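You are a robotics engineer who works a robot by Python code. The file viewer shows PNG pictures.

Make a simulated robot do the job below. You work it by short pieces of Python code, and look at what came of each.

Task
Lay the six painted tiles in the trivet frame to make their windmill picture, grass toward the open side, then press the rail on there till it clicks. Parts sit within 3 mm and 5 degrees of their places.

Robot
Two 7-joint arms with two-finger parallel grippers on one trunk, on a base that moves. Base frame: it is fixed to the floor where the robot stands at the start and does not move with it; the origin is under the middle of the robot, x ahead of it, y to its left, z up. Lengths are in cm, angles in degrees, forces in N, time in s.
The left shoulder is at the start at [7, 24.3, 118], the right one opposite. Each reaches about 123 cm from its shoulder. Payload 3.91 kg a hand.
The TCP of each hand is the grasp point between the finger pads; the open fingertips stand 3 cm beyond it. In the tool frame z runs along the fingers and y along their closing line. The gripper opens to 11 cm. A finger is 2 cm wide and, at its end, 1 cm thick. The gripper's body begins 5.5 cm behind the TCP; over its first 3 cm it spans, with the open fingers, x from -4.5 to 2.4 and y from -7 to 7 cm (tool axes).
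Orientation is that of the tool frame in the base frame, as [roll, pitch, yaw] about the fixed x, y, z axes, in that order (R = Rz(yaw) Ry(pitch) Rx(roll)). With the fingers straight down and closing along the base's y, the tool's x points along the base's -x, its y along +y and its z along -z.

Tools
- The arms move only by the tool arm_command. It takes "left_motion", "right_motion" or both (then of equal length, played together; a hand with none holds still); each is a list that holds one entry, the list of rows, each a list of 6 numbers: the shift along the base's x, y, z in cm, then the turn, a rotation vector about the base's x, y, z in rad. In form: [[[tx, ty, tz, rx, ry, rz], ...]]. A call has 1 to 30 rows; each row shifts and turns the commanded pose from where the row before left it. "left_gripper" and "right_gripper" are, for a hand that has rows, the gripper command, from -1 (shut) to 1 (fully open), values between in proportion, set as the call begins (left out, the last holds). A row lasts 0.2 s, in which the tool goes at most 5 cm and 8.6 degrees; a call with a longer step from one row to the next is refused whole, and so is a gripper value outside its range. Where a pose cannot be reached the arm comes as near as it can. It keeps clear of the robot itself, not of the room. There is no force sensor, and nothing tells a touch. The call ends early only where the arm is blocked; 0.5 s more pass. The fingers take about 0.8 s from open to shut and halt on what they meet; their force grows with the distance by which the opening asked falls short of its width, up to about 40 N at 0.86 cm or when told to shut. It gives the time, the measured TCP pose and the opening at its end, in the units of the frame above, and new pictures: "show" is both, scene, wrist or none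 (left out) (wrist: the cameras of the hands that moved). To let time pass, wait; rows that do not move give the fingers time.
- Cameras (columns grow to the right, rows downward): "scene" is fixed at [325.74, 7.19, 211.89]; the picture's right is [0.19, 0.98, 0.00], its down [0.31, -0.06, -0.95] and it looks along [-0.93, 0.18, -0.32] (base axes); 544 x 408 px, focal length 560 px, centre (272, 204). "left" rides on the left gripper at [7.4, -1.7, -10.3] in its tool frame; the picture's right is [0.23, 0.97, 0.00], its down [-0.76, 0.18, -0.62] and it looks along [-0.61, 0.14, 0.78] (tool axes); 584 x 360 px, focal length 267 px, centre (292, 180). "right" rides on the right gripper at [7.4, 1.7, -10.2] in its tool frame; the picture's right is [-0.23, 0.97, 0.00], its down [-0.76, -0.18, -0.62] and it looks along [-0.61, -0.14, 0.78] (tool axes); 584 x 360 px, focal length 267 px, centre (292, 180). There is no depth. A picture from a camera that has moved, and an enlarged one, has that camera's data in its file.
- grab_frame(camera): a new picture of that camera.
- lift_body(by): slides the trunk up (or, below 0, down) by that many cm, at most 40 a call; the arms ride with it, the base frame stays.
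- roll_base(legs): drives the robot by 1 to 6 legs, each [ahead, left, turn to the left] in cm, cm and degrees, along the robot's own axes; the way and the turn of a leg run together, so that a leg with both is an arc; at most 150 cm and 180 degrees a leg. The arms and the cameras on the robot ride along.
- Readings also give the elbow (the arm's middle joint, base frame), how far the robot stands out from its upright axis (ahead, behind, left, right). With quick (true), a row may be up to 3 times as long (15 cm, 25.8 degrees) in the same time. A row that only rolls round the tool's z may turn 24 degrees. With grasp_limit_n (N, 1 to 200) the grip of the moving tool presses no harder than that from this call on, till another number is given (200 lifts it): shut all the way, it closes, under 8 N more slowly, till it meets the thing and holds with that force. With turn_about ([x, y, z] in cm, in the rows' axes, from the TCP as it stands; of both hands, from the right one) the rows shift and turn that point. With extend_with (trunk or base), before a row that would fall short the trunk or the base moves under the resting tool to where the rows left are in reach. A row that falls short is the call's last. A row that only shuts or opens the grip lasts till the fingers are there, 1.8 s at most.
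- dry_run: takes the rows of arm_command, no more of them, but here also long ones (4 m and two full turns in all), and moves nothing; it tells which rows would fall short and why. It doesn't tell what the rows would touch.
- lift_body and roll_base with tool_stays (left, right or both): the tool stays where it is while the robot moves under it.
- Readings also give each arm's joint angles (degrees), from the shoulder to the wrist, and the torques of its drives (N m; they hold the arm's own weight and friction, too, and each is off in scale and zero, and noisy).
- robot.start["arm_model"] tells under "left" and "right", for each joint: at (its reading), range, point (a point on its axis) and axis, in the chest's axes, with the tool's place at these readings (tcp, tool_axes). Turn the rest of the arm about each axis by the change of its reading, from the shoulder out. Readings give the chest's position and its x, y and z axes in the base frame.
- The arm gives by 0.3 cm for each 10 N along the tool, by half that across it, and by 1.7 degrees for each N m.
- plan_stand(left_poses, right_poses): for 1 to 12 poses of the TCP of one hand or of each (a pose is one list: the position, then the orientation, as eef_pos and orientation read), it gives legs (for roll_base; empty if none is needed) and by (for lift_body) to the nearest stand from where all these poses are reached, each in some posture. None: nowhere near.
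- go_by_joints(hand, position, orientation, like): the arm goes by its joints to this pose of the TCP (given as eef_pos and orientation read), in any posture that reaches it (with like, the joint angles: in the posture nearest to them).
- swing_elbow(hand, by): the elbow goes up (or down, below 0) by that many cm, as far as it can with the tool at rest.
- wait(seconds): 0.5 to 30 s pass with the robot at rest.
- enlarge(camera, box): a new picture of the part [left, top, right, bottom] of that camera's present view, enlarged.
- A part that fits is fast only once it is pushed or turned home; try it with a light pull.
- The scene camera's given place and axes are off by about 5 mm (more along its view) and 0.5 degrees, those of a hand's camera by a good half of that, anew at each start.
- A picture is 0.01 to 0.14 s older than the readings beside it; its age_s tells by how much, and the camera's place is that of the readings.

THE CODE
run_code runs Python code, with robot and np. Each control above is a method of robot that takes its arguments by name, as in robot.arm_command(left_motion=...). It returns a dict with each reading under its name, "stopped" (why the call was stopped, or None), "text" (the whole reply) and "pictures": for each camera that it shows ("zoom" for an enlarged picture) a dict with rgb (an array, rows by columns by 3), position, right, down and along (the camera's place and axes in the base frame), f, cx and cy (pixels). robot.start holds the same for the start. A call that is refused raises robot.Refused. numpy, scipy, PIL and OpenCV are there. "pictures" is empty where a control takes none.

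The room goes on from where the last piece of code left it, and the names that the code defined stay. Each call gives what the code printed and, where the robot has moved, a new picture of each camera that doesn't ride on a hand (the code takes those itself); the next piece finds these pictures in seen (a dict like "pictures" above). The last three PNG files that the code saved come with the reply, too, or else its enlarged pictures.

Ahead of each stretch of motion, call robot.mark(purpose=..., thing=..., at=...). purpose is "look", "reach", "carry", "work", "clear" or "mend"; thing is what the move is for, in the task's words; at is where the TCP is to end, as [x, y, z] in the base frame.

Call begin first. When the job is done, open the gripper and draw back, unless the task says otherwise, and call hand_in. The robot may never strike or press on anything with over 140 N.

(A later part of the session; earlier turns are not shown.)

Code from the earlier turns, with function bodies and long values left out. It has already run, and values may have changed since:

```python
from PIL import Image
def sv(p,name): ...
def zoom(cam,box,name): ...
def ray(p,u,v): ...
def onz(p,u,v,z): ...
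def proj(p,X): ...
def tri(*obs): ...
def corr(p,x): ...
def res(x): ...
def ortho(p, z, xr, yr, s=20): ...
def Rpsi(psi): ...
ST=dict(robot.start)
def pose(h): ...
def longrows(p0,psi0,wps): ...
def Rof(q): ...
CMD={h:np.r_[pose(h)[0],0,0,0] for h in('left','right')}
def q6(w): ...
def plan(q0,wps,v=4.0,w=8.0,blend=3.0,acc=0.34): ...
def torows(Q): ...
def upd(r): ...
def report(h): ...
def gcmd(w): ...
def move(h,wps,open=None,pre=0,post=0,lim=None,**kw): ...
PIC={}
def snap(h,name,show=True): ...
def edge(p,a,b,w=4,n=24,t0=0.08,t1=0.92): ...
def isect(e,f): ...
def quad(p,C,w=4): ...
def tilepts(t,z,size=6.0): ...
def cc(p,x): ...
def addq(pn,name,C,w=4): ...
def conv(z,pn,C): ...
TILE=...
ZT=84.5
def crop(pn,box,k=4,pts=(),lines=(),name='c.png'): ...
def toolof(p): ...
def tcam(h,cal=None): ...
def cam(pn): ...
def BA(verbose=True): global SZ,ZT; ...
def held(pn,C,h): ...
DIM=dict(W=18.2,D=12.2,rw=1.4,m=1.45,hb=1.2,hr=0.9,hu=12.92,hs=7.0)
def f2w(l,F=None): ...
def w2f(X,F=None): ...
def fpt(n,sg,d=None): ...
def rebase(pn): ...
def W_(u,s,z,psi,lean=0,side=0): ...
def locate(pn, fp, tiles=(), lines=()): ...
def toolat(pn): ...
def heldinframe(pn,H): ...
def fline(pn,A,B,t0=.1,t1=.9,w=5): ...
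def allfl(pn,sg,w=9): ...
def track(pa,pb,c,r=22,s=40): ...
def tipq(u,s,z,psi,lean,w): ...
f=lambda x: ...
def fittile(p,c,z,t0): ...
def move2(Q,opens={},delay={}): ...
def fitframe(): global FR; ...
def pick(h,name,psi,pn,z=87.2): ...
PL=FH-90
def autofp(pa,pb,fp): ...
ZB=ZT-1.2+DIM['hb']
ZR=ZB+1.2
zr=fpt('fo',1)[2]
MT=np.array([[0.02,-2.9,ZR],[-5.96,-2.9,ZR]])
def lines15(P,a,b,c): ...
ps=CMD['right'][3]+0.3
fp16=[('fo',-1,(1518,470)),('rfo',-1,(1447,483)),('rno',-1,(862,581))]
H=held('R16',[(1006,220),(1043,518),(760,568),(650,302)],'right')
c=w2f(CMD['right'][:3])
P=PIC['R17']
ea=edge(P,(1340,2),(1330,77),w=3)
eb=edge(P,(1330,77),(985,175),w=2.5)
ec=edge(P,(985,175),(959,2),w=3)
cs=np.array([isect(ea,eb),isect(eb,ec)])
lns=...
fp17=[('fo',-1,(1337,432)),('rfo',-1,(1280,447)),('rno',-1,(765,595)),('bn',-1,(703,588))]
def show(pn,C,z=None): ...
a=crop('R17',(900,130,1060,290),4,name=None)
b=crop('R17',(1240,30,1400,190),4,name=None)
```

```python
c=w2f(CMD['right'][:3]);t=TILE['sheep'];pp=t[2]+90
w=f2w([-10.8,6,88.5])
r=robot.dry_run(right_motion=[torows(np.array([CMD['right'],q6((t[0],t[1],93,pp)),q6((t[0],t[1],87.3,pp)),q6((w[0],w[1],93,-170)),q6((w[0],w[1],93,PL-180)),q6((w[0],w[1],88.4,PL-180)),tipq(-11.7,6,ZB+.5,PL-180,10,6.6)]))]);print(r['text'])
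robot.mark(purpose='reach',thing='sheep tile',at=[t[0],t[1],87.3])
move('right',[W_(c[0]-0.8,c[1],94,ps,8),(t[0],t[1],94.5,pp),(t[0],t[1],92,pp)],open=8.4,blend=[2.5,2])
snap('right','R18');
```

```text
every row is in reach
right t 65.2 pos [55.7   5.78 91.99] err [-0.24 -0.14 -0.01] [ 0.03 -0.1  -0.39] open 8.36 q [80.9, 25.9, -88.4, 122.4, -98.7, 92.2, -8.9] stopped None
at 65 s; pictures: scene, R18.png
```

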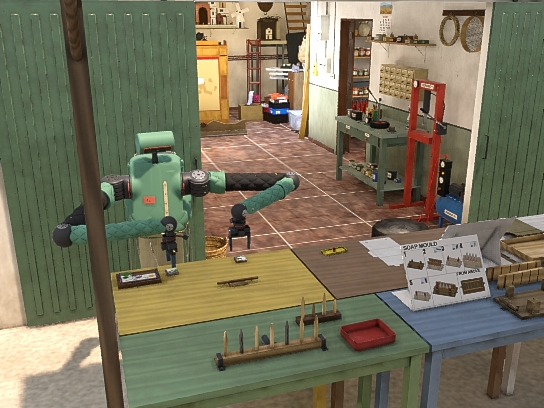

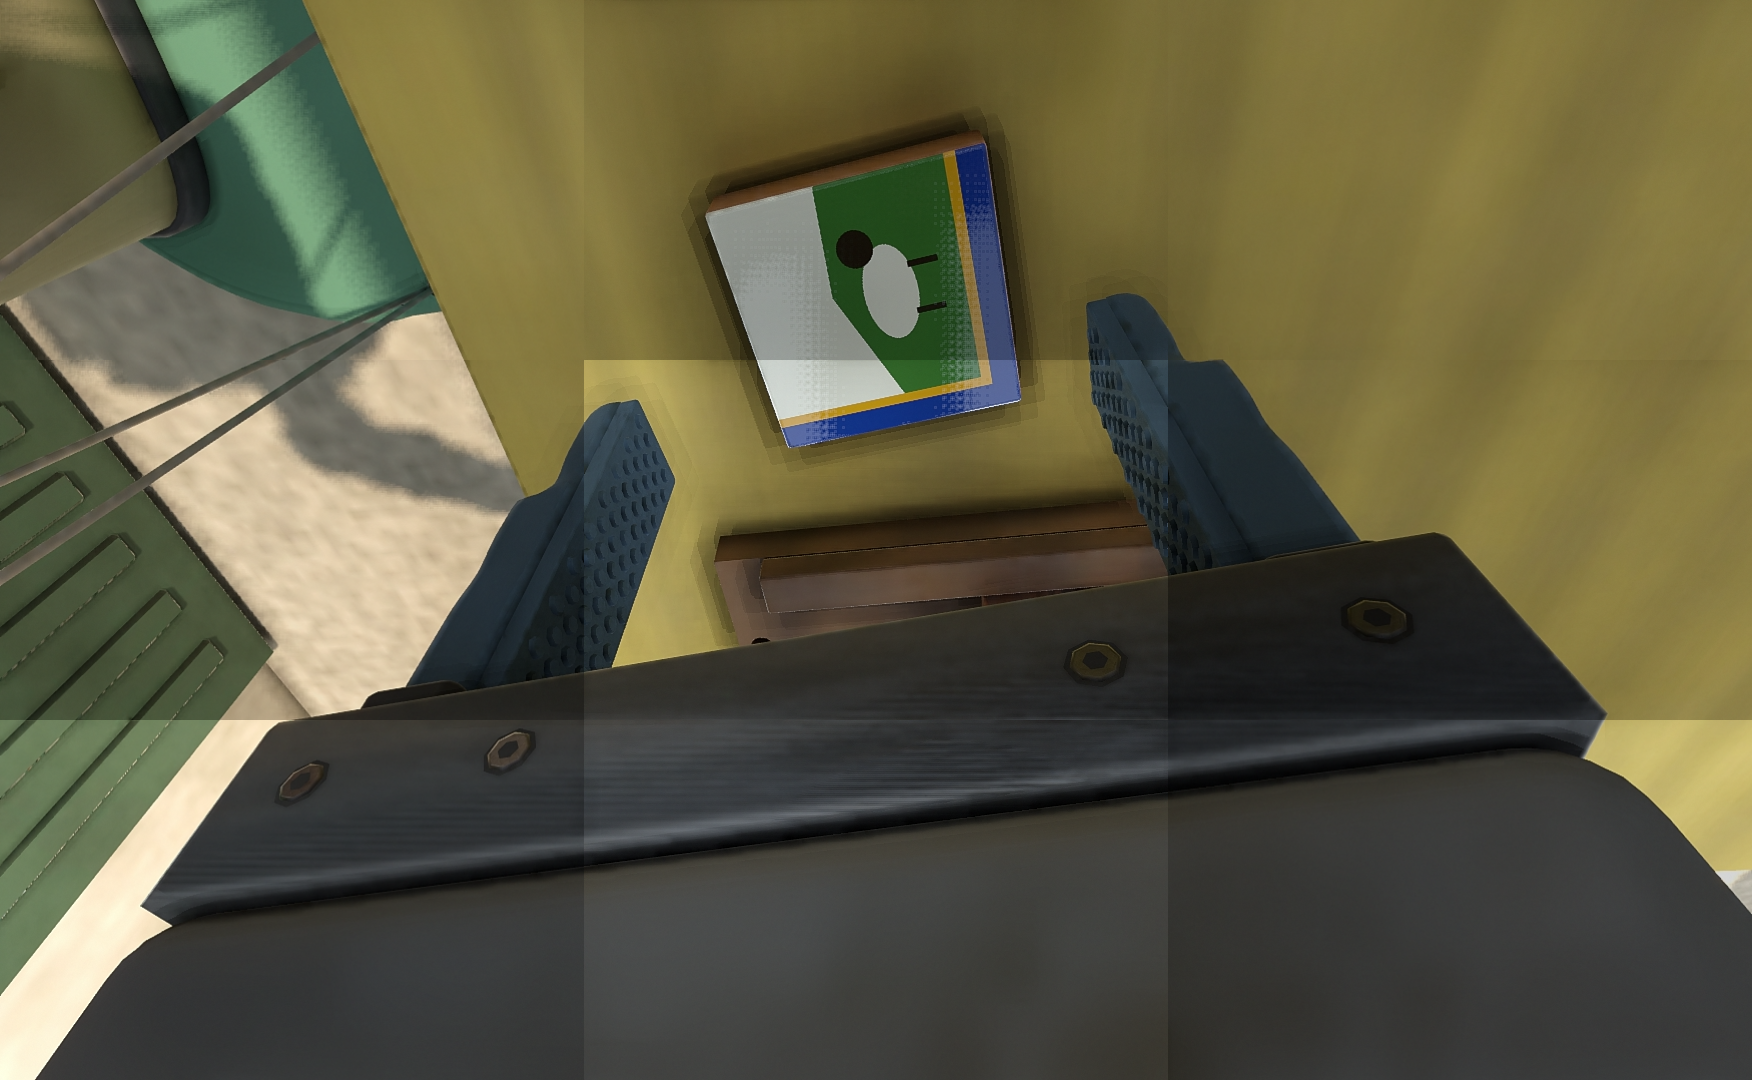

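```python
addq('R18','sheep',[(789,447),(706,213),(985,143),(1021,401)])
BA()
p=cam('R18');print('frame corner',(w2f(onz(p,714,561,ZB))-fpt('bn',1)).round(2),(w2f(onz(p,768,613,zr))-fpt('rni',1)).round(2))
csh=pick('right','sheep',TILE['sheep'][2]+90+0.2,'R19',z=87.3)
if csh is not None:
    robot.mark(purpose='carry',thing='sheep tile',at=f2w([-10.8,6.1,88.4]).tolist())
    c=CMD['right']
    move('right',[(c[0],c[1],92,c[3]),W_(-10.6,5.85,92.5,PL-180),W_(-10.6,5.85,90.5,PL-180)],blend=[2.5,1.5],w=8.4)
    snap('right','R20')
```

```text
R18 sheep [[788.3, 449.1], [704.1, 213.6], [986.5, 142.4], [1022.5, 400.9]]
L [-0.03  0.12 -0.34] [ 0.03 -0.06 -0.53] [0.03 0.07 0.1 ] R [-0.18  0.07 -0.14] [ 0.2   0.33 -0.25] [0.03 0.07 0.09]
ZT,size,fw,fy,fz [85.204  5.974  0.969  0.104  3.085] [0.109 0.009 0.012 0.022 0.098] cost 39.7
{'bird': [74.59, 9.61, 177.01], 'mb': [47.43, 42.85, 96.78], 'mt': [102.35, -5.11, -31.0], 'sheep': [56.0, 5.96, -164.59], 'sun': [61.55, 35.29, 140.01], 'sun2': [58.46, 29.3, 139.22], 'tree': [79.18, -0.13, -141.93]}
{'railA': [76.11, 27.34, 86.08], 'railB': [77.3, 27.54, 86.3]}
big residuals {('R0', 'tree'): [0.5, -0.6, -0.6, 0.1, 0.3, 0.1, 1.7, -1.1], ('R2', 'f', 1, 1): [1.7, 0.9]}
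frame corner [ 0.17  0.25 -0.03] [ 0.14  0.25 -0.03]
right t 66.4 pos [55.97  5.89 87.39] err [-0.03 -0.07  0.09] [ 0.    0.   -0.11] open 8.36 q [78.2, 25.9, -90.9, 121.0, -102.7, 90.2, -10.4] stopped None
held [ 0.11 -0.11  2.3   0.    0.11  0.16] res [ 0.4  0.  -0.1  0.   0.1 -0.1 -0.4  0.2  0.   0.1]
right t 67.7 pos [55.96  5.9  87.39] err [-0.04 -0.06  0.09] [ 0.19  0.05 -0.01] open 5.96 q [78.1, 26.0, -90.8, 121.0, -102.5, 90.0, -10.6] stopped None
right t 73.3 pos [55.21 -6.24 90.39] err [ 0.15 -0.23 -0.11] [-0.26  0.37 -0.01] open 5.96 q [68.3, 39.1, -77.2, 129.3, -104.0, 99.6, 168.5] stopped None
at 73 s; pictures: scene, R20.png
```

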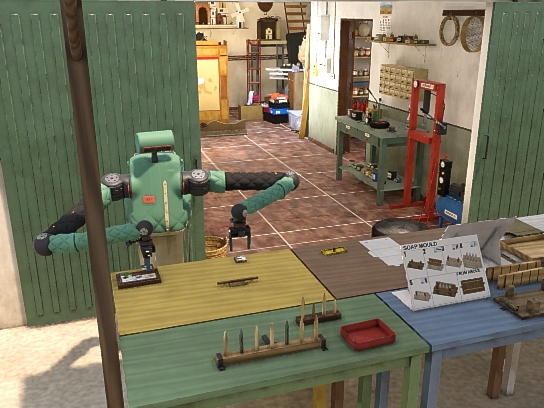

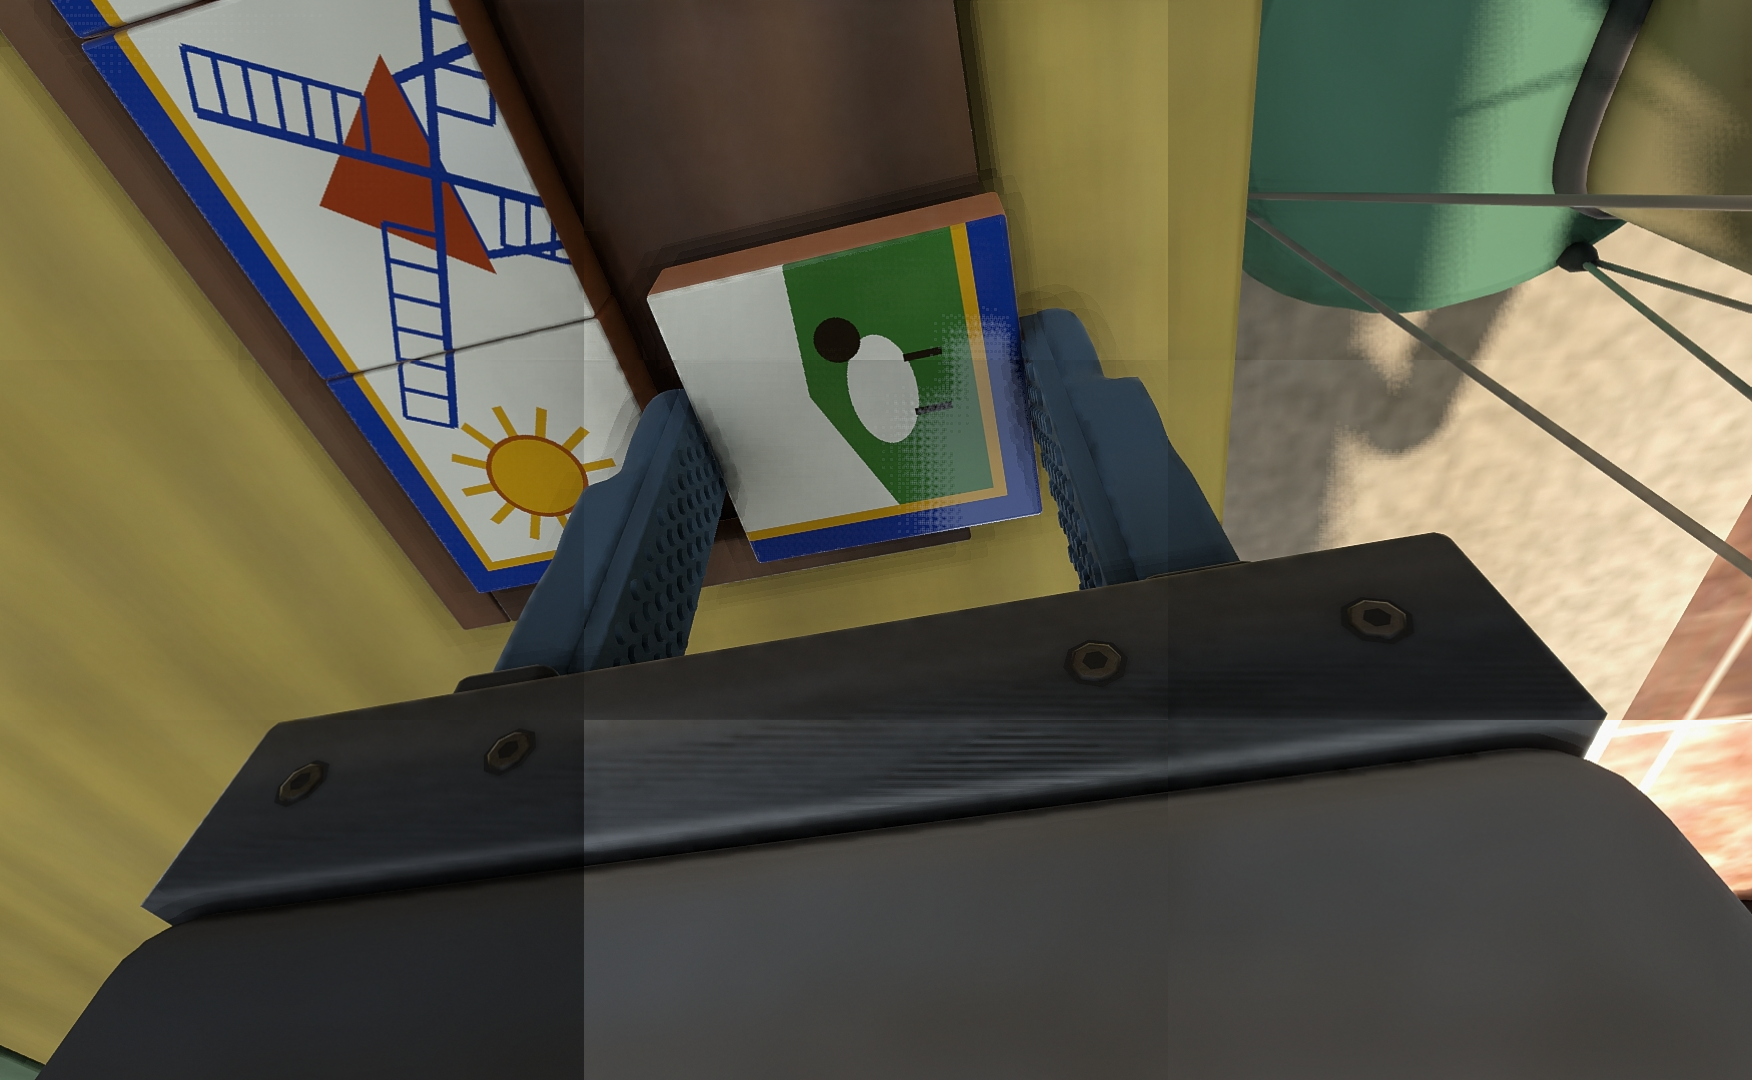

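```python
ZB=ZT-1.2+DIM['hb'];ZR=ZB+1.2;zr=fpt('fo',1)[2];P=PIC['R20']
KN=np.array([[0.02,-2.92,ZR],[0.02,3.09,ZR],[-5.96,3.09,ZR],[0.02,9.1,ZR]])
lns=[(fpt('fo',1),fpt('fo',-1),edge(P,(3,35),(462,625),w=3)),(fpt('bn',1),fpt('bn',-1),edge(P,(954,3),(977,172),w=3)),([0.02,9,ZR],[0.02,-3,ZR],edge(P,(85,48),(479,590),w=3)),([-5.96,9,ZR],[-5.96,-3,ZR],edge(P,(451,3),(640,405),w=3))]
fp20=[('fo',1,(465,630)),('rfo',1,(510,623)),('bn',1,(970,539))]
locate('R20',fp20,tiles=[(f2w(KN),np.array([(81,44),(327,381),(596,317),(481,593)]))],lines=lns)
Csh=[(758,563),(647,296),(1004,214),(1041,513)]
H=held('R20',Csh,'right');heldinframe('R20',H);print(w2f(CMD['right'][:3]))
```

```text
view [-0.46 -0.21 -0.6 ] [ 0.26 -0.39 -0.18] res [  0.8   2.1   2.4   1.4  52.9 -23.4  -0.    0.3   1.4   2.3  -2.2  -0.6  -2.    0.8  -1.8  -1.1  -2.3  -0.    2.2   3.2  -1.5   1.1]
held [ 0.1  -0.02  2.32 -0.44 -0.02  0.01] res [-0.2 -0.1  0.1  0.2  0.  -0.2 -0.   0.1 -0.2 -0. ]
tcp in frame [-10.73   5.36  90.4 ] tile top corners (u,s,z) [[-7.71, 8.29, 88.08], [-7.68, 2.29, 88.07], [-13.71, 8.25, 88.09], [-13.68, 2.25, 88.08]] centre [-10.69   5.27  88.08]
[-10.6    5.85  90.5 ]
at 73 s; pictures: none, as the robot has not moved
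```

```python
fp20=[('fo',1,(465,630)),('rfo',1,(510,623)),('rno',1,(970,539))]
locate('R20',fp20,tiles=[(f2w(KN),np.array([(81,44),(327,381),(596,317),(481,593)]))],lines=lns)
heldinframe('R20',H);print(w2f(CMD['right'][:3]))
```

```text
view [-0.13 -0.2  -0.17] [ 0.24 -0.2  -0.16] res [ 1.8  2.8  3.4  1.6 -0.   5.4  0.9 -0.1  3.9  3.2 -1.8 -1.5 -2.2 -1.1 -2.5 -1.7 -2.4 -0.7  1.9  0.2 -0.7  1.2]
tcp in frame [-10.69   5.46  90.46] tile top corners (u,s,z) [[-7.67, 8.35, 88.11], [-7.67, 2.35, 88.12], [-13.67, 8.35, 88.15], [-13.67, 2.35, 88.17]] centre [-10.67   5.35  88.14]
[-10.6    5.85  90.5 ]
at 73 s; pictures: none, as the robot has not moved
```

```python
c=w2f(CMD['right'][:3]);ps=CMD['right'][3]
move('right',[W_(c[0],c[1]+0.4,c[2]-1.62,ps),W_(c[0],c[1]+0.82,c[2]-1.7,ps)],v=1.2,blend=0.3)
snap('right','R21');
```

```text
right t 74.4 pos [55.   -5.49 88.63] err [ 0.06 -0.29 -0.17] [-0.26  0.37  0.09] open 5.96 q [67.4, 38.4, -78.6, 128.6, -105.8, 98.6, 168.7] stopped None
at 74 s; pictures: scene, R21.png
```

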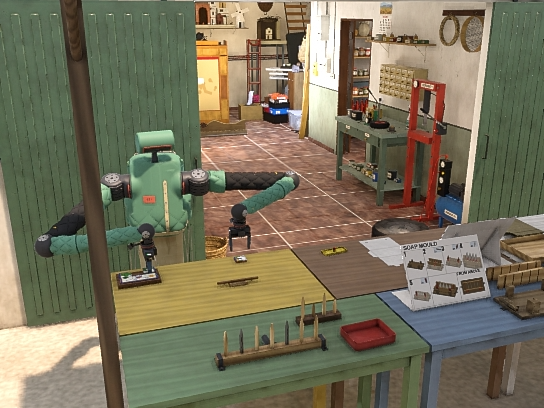

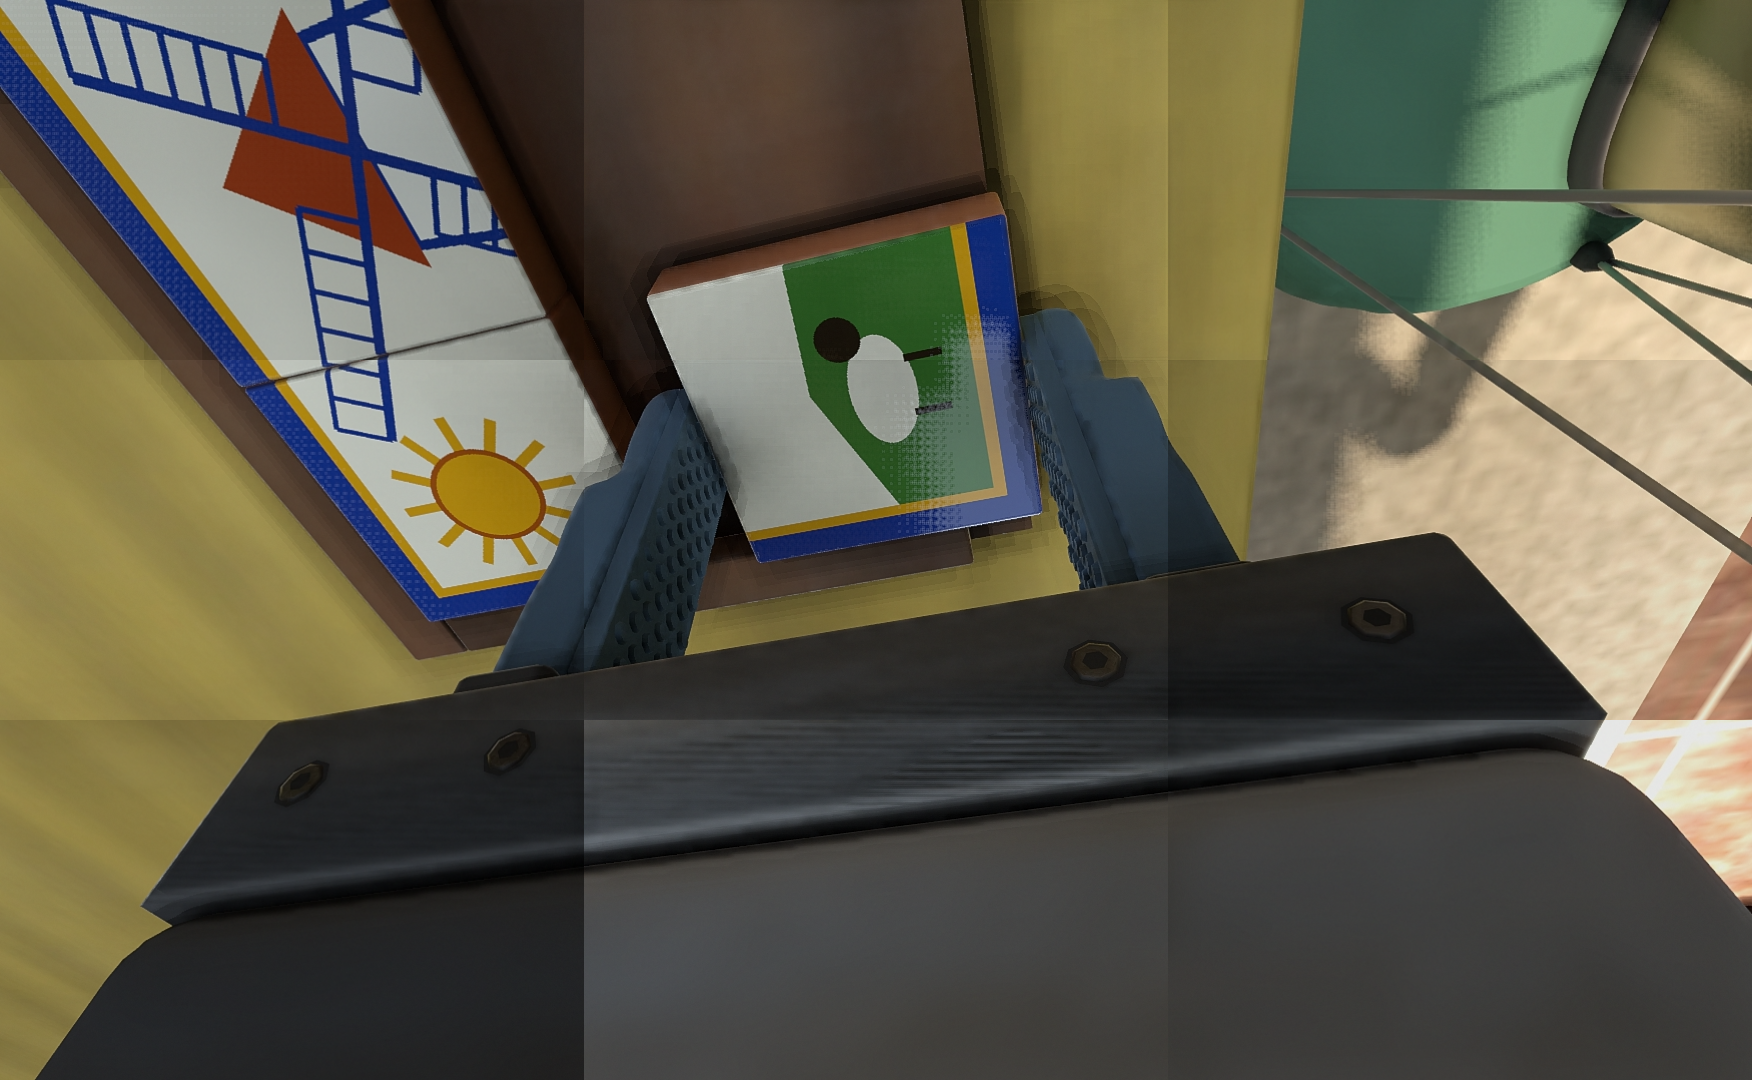

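```python
P=PIC['R21']
lns=[(fpt('fo',1),fpt('fo',-1),edge(P,(3,174),(414,654),w=3)),(fpt('bn',1),fpt('bn',-1),edge(P,(962,3),(985,175),w=3)),([0.02,9,ZR],[0.02,-3,ZR],edge(P,(3,90),(429,618),w=3)),([-5.96,9,ZR],[-5.96,-3,ZR],edge(P,(391,3),(617,455),w=3))]
fp21=[('fo',1,(417,659)),('rfo',1,(467,651)),('rno',1,(973,562)),('bn',1,(1032,528))]
locate('R21',fp21,tiles=[(f2w(KN[1:]),np.array([(243,389),(547,317),(431,622)]))],lines=lns)
H=held('R21',Csh,'right');heldinframe('R21',H);print(w2f(CMD['right'][:3]))
print(show('R21',[(243,389),(547,317),(431,622)]),show('R21',[(417,659),(467,651),(973,562)],zr))
```

```text
view [-0.24 -0.13 -0.12] [ 0.2  -0.23 -0.01] res [ 1.3  2.9  2.3  2.2 -0.1  4.6  0.4  1.4  3.6  0.2  1.9  1.3 -0.3 -1.5 -2.6 -1.3 -3.  -3.5  1.2 -3.5 -1.  -0.8]
held [ 0.12 -0.01  2.28 -0.31  0.24  0.08] res [ 0.1 -0.   0.   0.1  0.1 -0.1 -0.2  0.1 -0.2  0.1]
tcp in frame [-10.65   6.3   88.65] tile top corners (u,s,z) [[-7.65, 9.18, 86.33], [-7.65, 3.18, 86.36], [-13.65, 9.18, 86.37], [-13.65, 3.18, 86.4]] centre [-10.65   6.18  86.37]
[-10.6    6.67  88.8 ]
[[0.02, 3.16], [-5.91, 3.14], [0.01, 9.13]] [[1.32, 10.39], [0.01, 10.41], [-12.07, 10.36]]
at 74 s; pictures: none, as the robot has not moved
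```

```python
c=w2f(CMD['right'][:3])
move('right',[],open=6.6,post=1)
robot.mark(purpose='work',thing='sheep tile',at=f2w([-9.2,6.1,89]).tolist())
move('right',[tipq(c[0]-3.3,c[1]-0.05,ZB+0.6,ps,10,6.6),tipq(-11.8,c[1]-0.05,ZB+0.6,ps,10,6.6)],v=0.9,w=5,blend=0.3,acc=.5)
p=snap('right','R22');
```

```text
right t 75.4 pos [55.01 -5.45 88.67] err [ 0.07 -0.25 -0.13] [-0.1  -0.01 -0.01] open 6.82 q [67.4, 38.4, -78.6, 128.7, -106.0, 98.5, 168.8] stopped None
right t 76.9 pos [56.38 -5.27 89.28] err [-0.08 -0.24 -0.06] [-0.11  0.08 -0.01] open 6.62 q [68.4, 39.1, -79.8, 131.1, -115.4, 96.3, 169.7] stopped None
at 77 s; pictures: scene, R22.png
```

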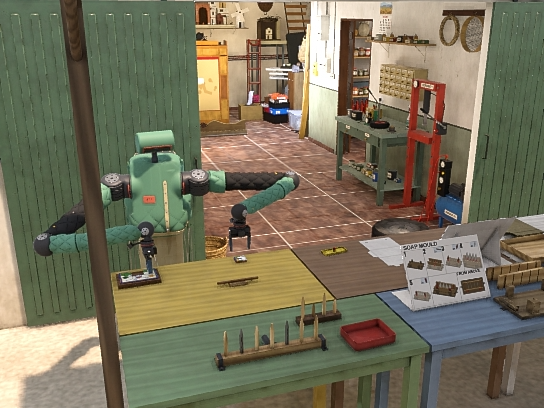

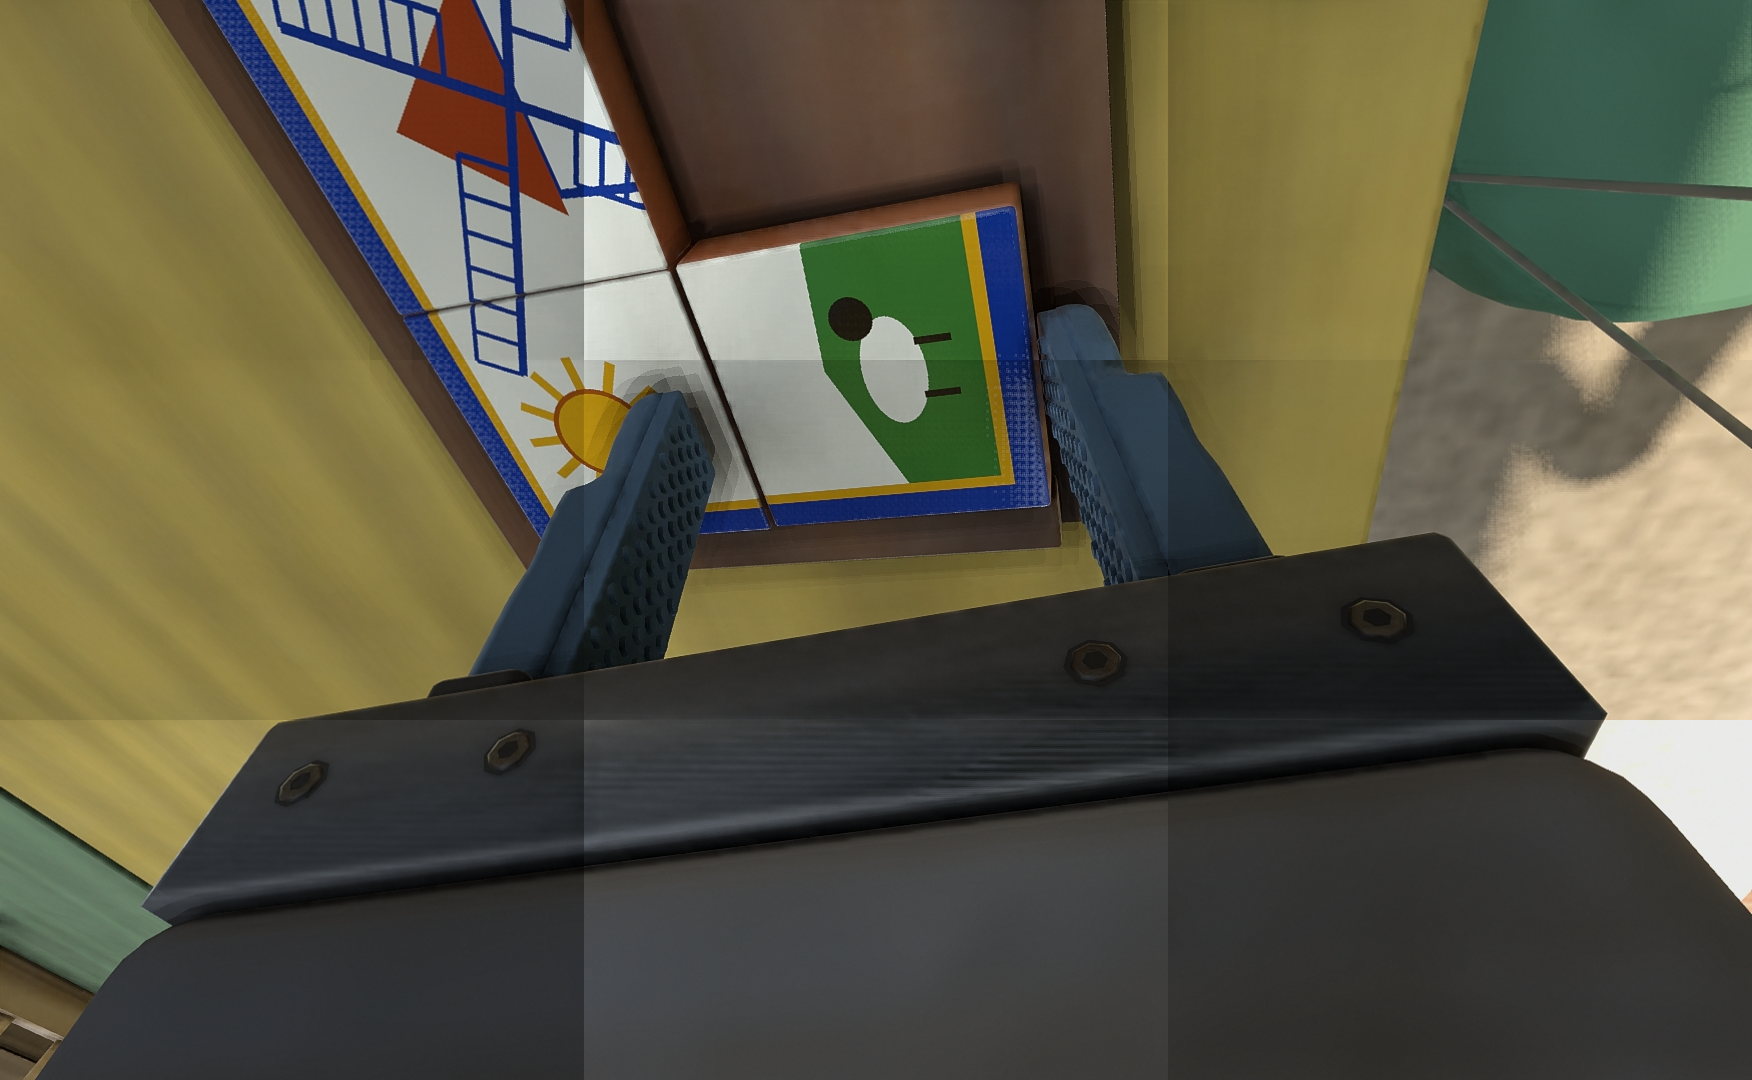

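```python
P=PIC['R22']
lns=[(fpt('fo',1),fpt('fo',-1),edge(P,(149,3),(524,566),w=3)),(fpt('bn',1),fpt('bn',-1),edge(P,(1105,3),(1117,280),w=3)),([0.02,9,ZR],[0.02,-3,ZR],edge(P,(203,3),(540,535),w=3)),([-5.96,9,ZR],[-5.96,-3,ZR],edge(P,(565,3),(668,265),w=3))]
locate('R22',[('rno',1,(1060,546))],tiles=[(f2w(KN[1:3]),np.array([(403,317),(669,268)]))],lines=lns)
print('sheep',show('R22',quad(P,[(777,526),(677,266),(1015,206),(1050,505)],3)),'sun',show('R22',edge(P,(670,272),(769,527),w=2)))
crop('R22',(620,220,820,380),5);
```

```text
view [ 0.   -0.28 -0.06] [ 0.24 -0.23 -0.09] res [ 0.9  6.7  3.   0.9  1.9  0.2 -0.4 -2.  -0.7 -2.  -1.9 -1.2  1.3 -0.1]
sheep [[-6.05, 9.0], [-6.06, 3.06], [-11.99, 3.07], [-11.98, 8.99]] sun [[-5.92, 3.16], [-5.91, 8.98]]
at 77 s; pictures: c.png
```

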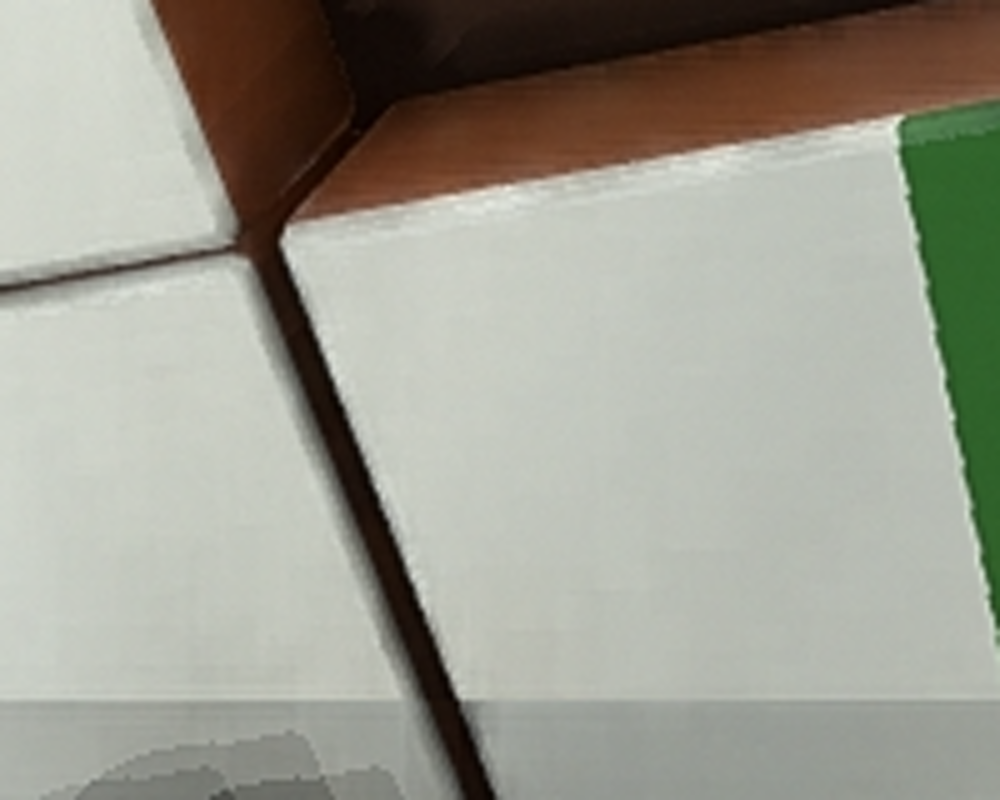

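```python
c=w2f(CMD['right'][:3])
move('right',[W_(c[0]+0.15,c[1]+0.05,c[2],ps,10)],v=1)
snap('right','R23',False);crop('R23',(620,220,820,380),4,name='c1.png')
park=W_(-22,-21,97,ps)
robot.mark(purpose='clear',thing='sheep tile',at=park[:3].tolist())
QR=plan(CMD['right'],[W_(c[0]-0.8,c[1],94.5,ps,8),park],blend=2.5)
print(robot.dry_run(right_motion=[torows(QR)])['text'],park)
snap('left','L10',False);t=TILE['mb'];print(np.abs(quad(PIC['L10'],proj(cam('L10'),tilepts(t,ZT)),10)-proj(cam('L10'),tilepts(t,ZT))).max())
QL=plan(CMD['left'],[(t[0],t[1],87.35,t[2]-90)],v=3)
move2({'right':QR,'left':QL},opens={},delay={'left':max(0,len(QR)-len(QL))})
snap('left','L11');snap('right','R24');
```

```text
right t 77.4 pos [56.48 -5.29 89.25] err [-0.12 -0.34 -0.09] [-0.11  0.08 -0.01] open 6.63 q [68.4, 39.0, -79.8, 130.9, -115.4, 96.3, 169.6] stopped None
every row is in reach [  47.76001004  -34.25285651   97.         -261.49473368    0.            0.        ]
3.213454367456279
right t 80.8 pos [ 47.94 -34.74  96.85] err [ 0.18 -0.49 -0.15] [ 0.04 -0.3   0.09] open 6.6 q [66.9, 79.1, -68.2, 141.3, -93.9, 92.4, 142.6] stopped None
left t 80.8 pos [47.23 42.96 87.64] err [-0.2   0.11  0.29] [-0.1  -0.01 -0.28] open 8.64 q [62.1, 87.8, -77.7, 137.0, 77.5, -80.0, 56.6] stopped None
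at 81 s; pictures: scene, c1.png, L11.png, R24.png
```

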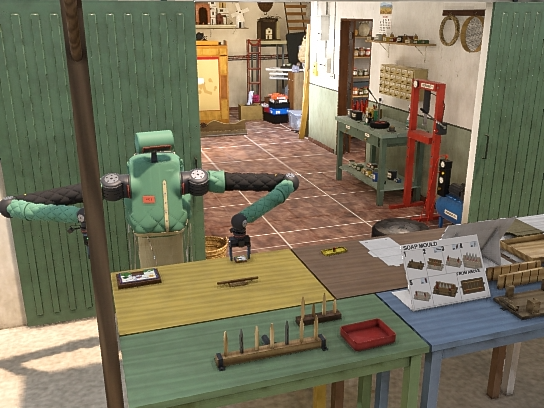

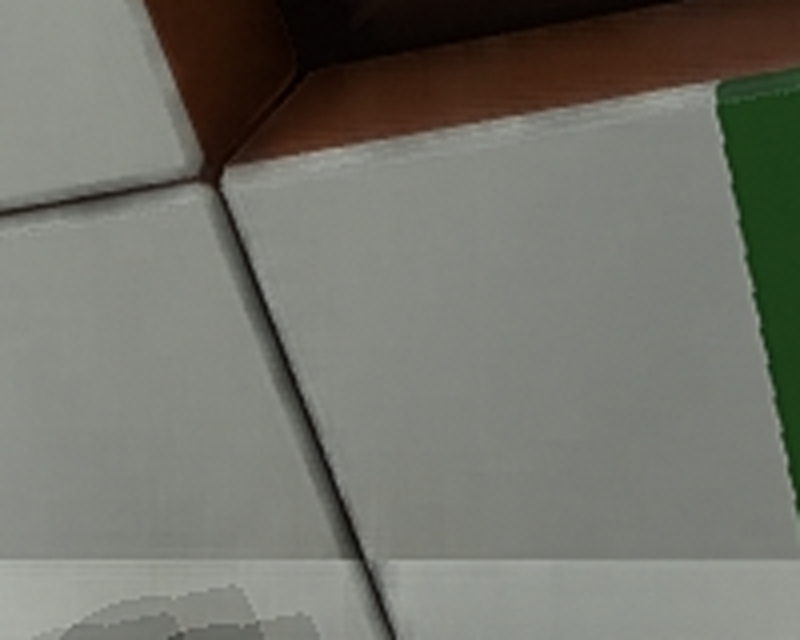

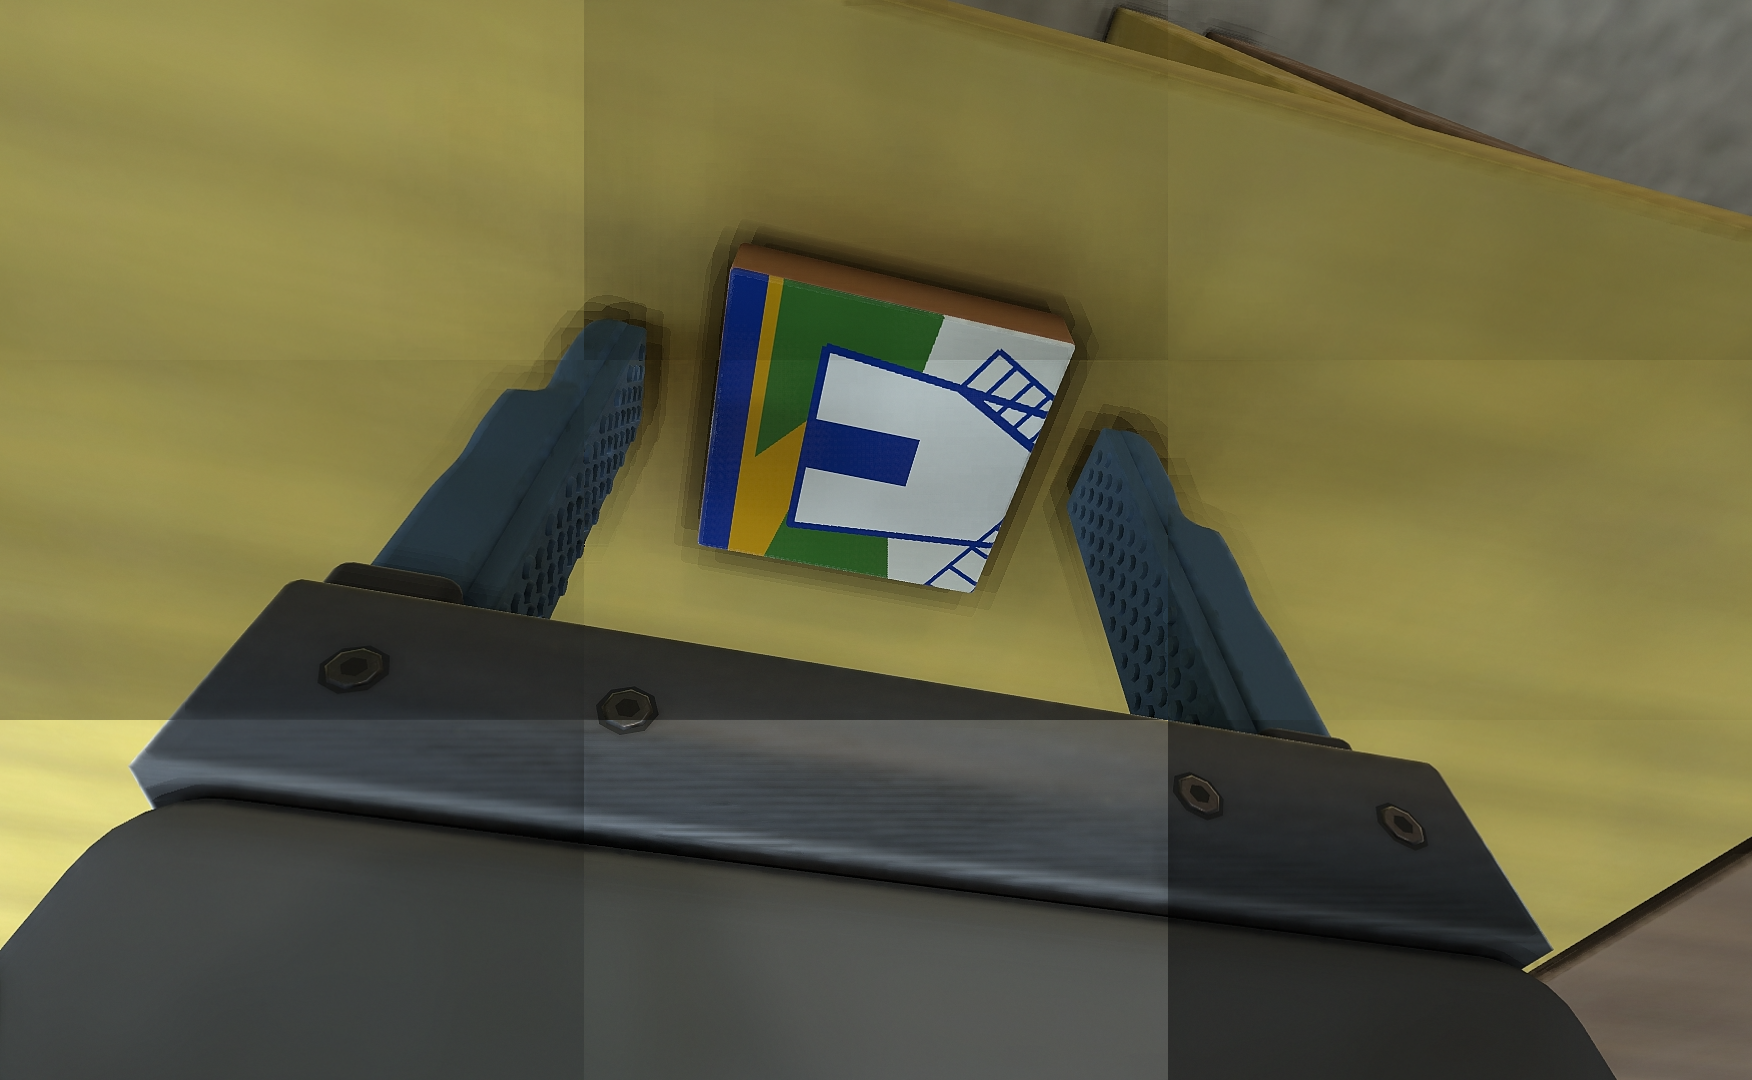

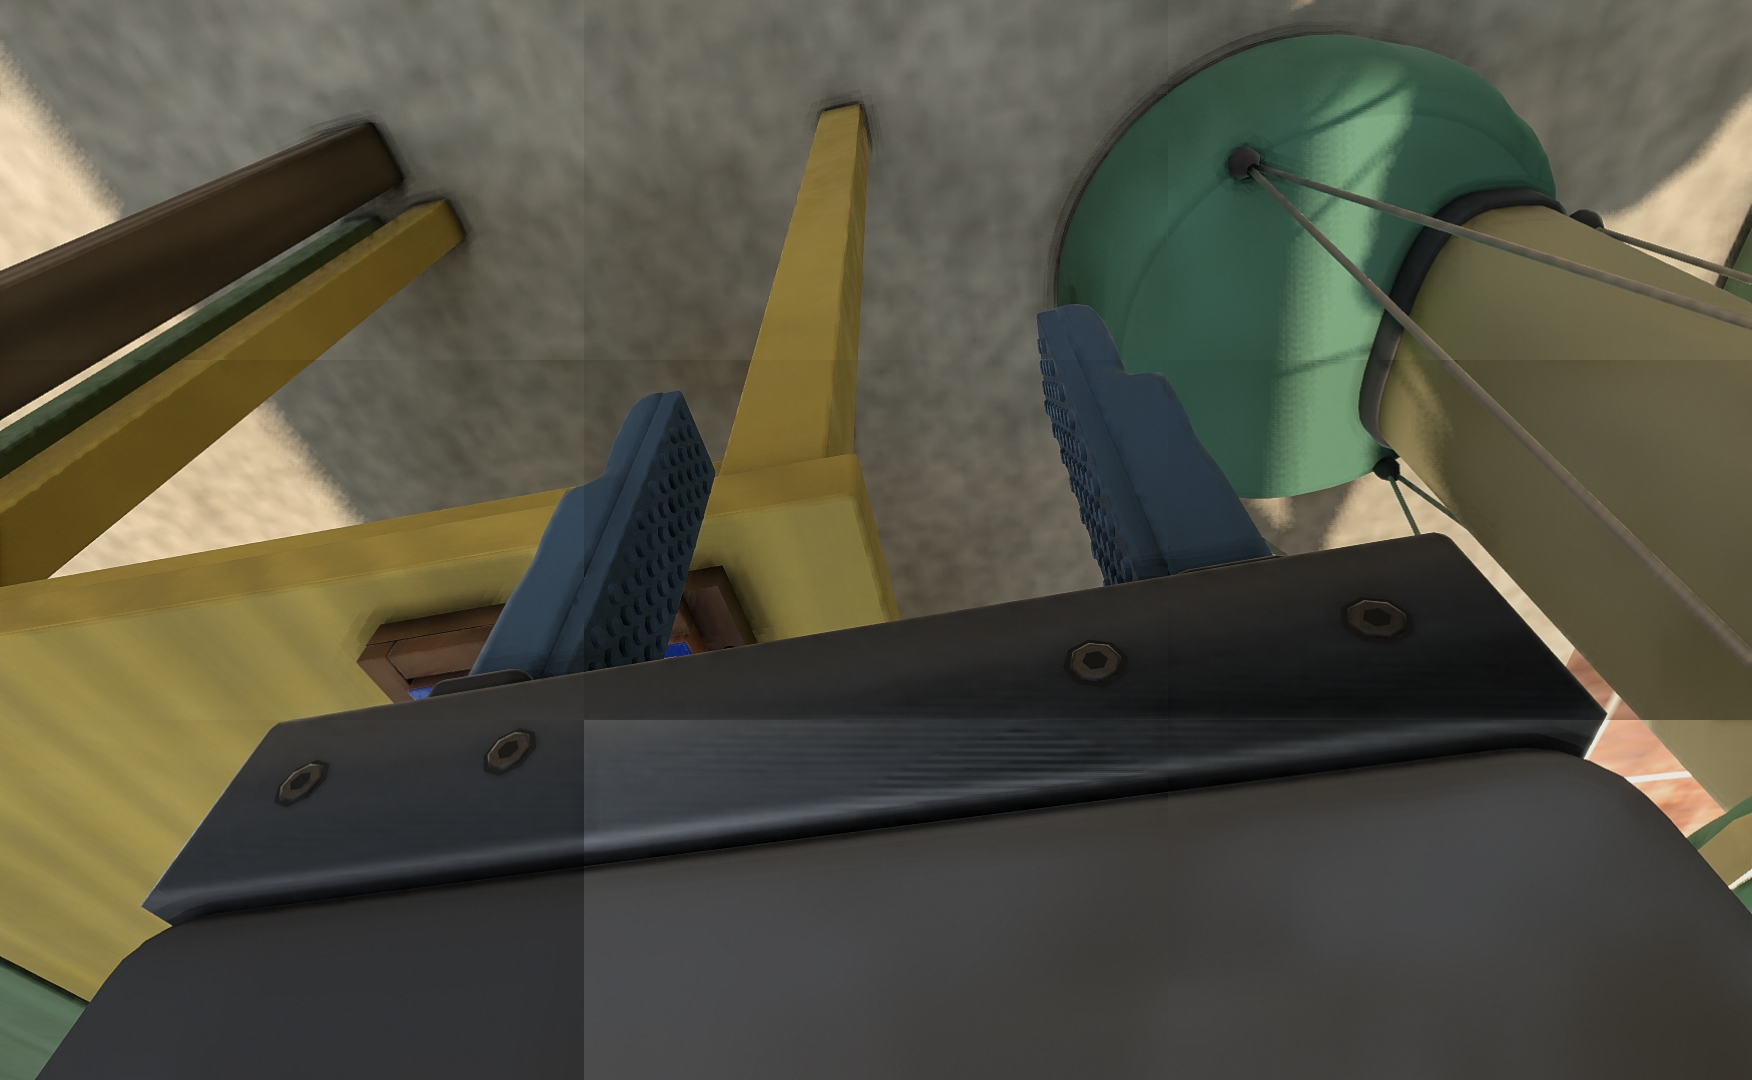

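```python
Cmb=[(1076,346),(972,593),(698,544),(731,267)]
x=held('L11',Cmb,'left');addq('L11','mb',Cmb)
if x[2]>2.4:
    c=CMD['left'];move('left',[(c[0],c[1],c[2]-(x[2]-2.2),c[3])],v=1)
move('left',[],open=0,post=1,lim=20)
if 5.5<ST['left_opening']<6.2:
    robot.mark(purpose='carry',thing='windmill foot tile',at=f2w([-10.7,0,88.4]).tolist())
    c=CMD['left']
    move('left',[(c[0],c[1],93.5,c[3]),W_(-10.55,0.2,93.5,PL),W_(-10.55,0.2,90.2,PL)],blend=[3,2.5])
snap('left','L12');
```

```text
held [-0.26 -0.01  2.39 -0.02  0.29 -0.36] res [ 0.   0.1 -0.1 -0.1  0.2  0.2 -0.1 -0.2 -0.   0.1]
L11 mb [[1076.7, 344.6], [972.6, 593.5], [696.8, 544.5], [730.2, 266.4]]
left t 82.7 pos [47.31 42.97 87.62] err [-0.12  0.12  0.27] [-0.12  0.19  0.02] open 5.92 q [62.1, 87.8, -77.5, 136.8, 77.9, -80.2, 56.7] stopped None
left t 86.7 pos [ 55.8  -11.82  90.62] err [-0.15 -0.23  0.42] [-0.23  0.17 -0.11] open 5.92 q [76.3, 19.0, -85.6, 117.6, 78.1, -95.5, 16.0] stopped None
at 87 s; pictures: scene, L12.png
```

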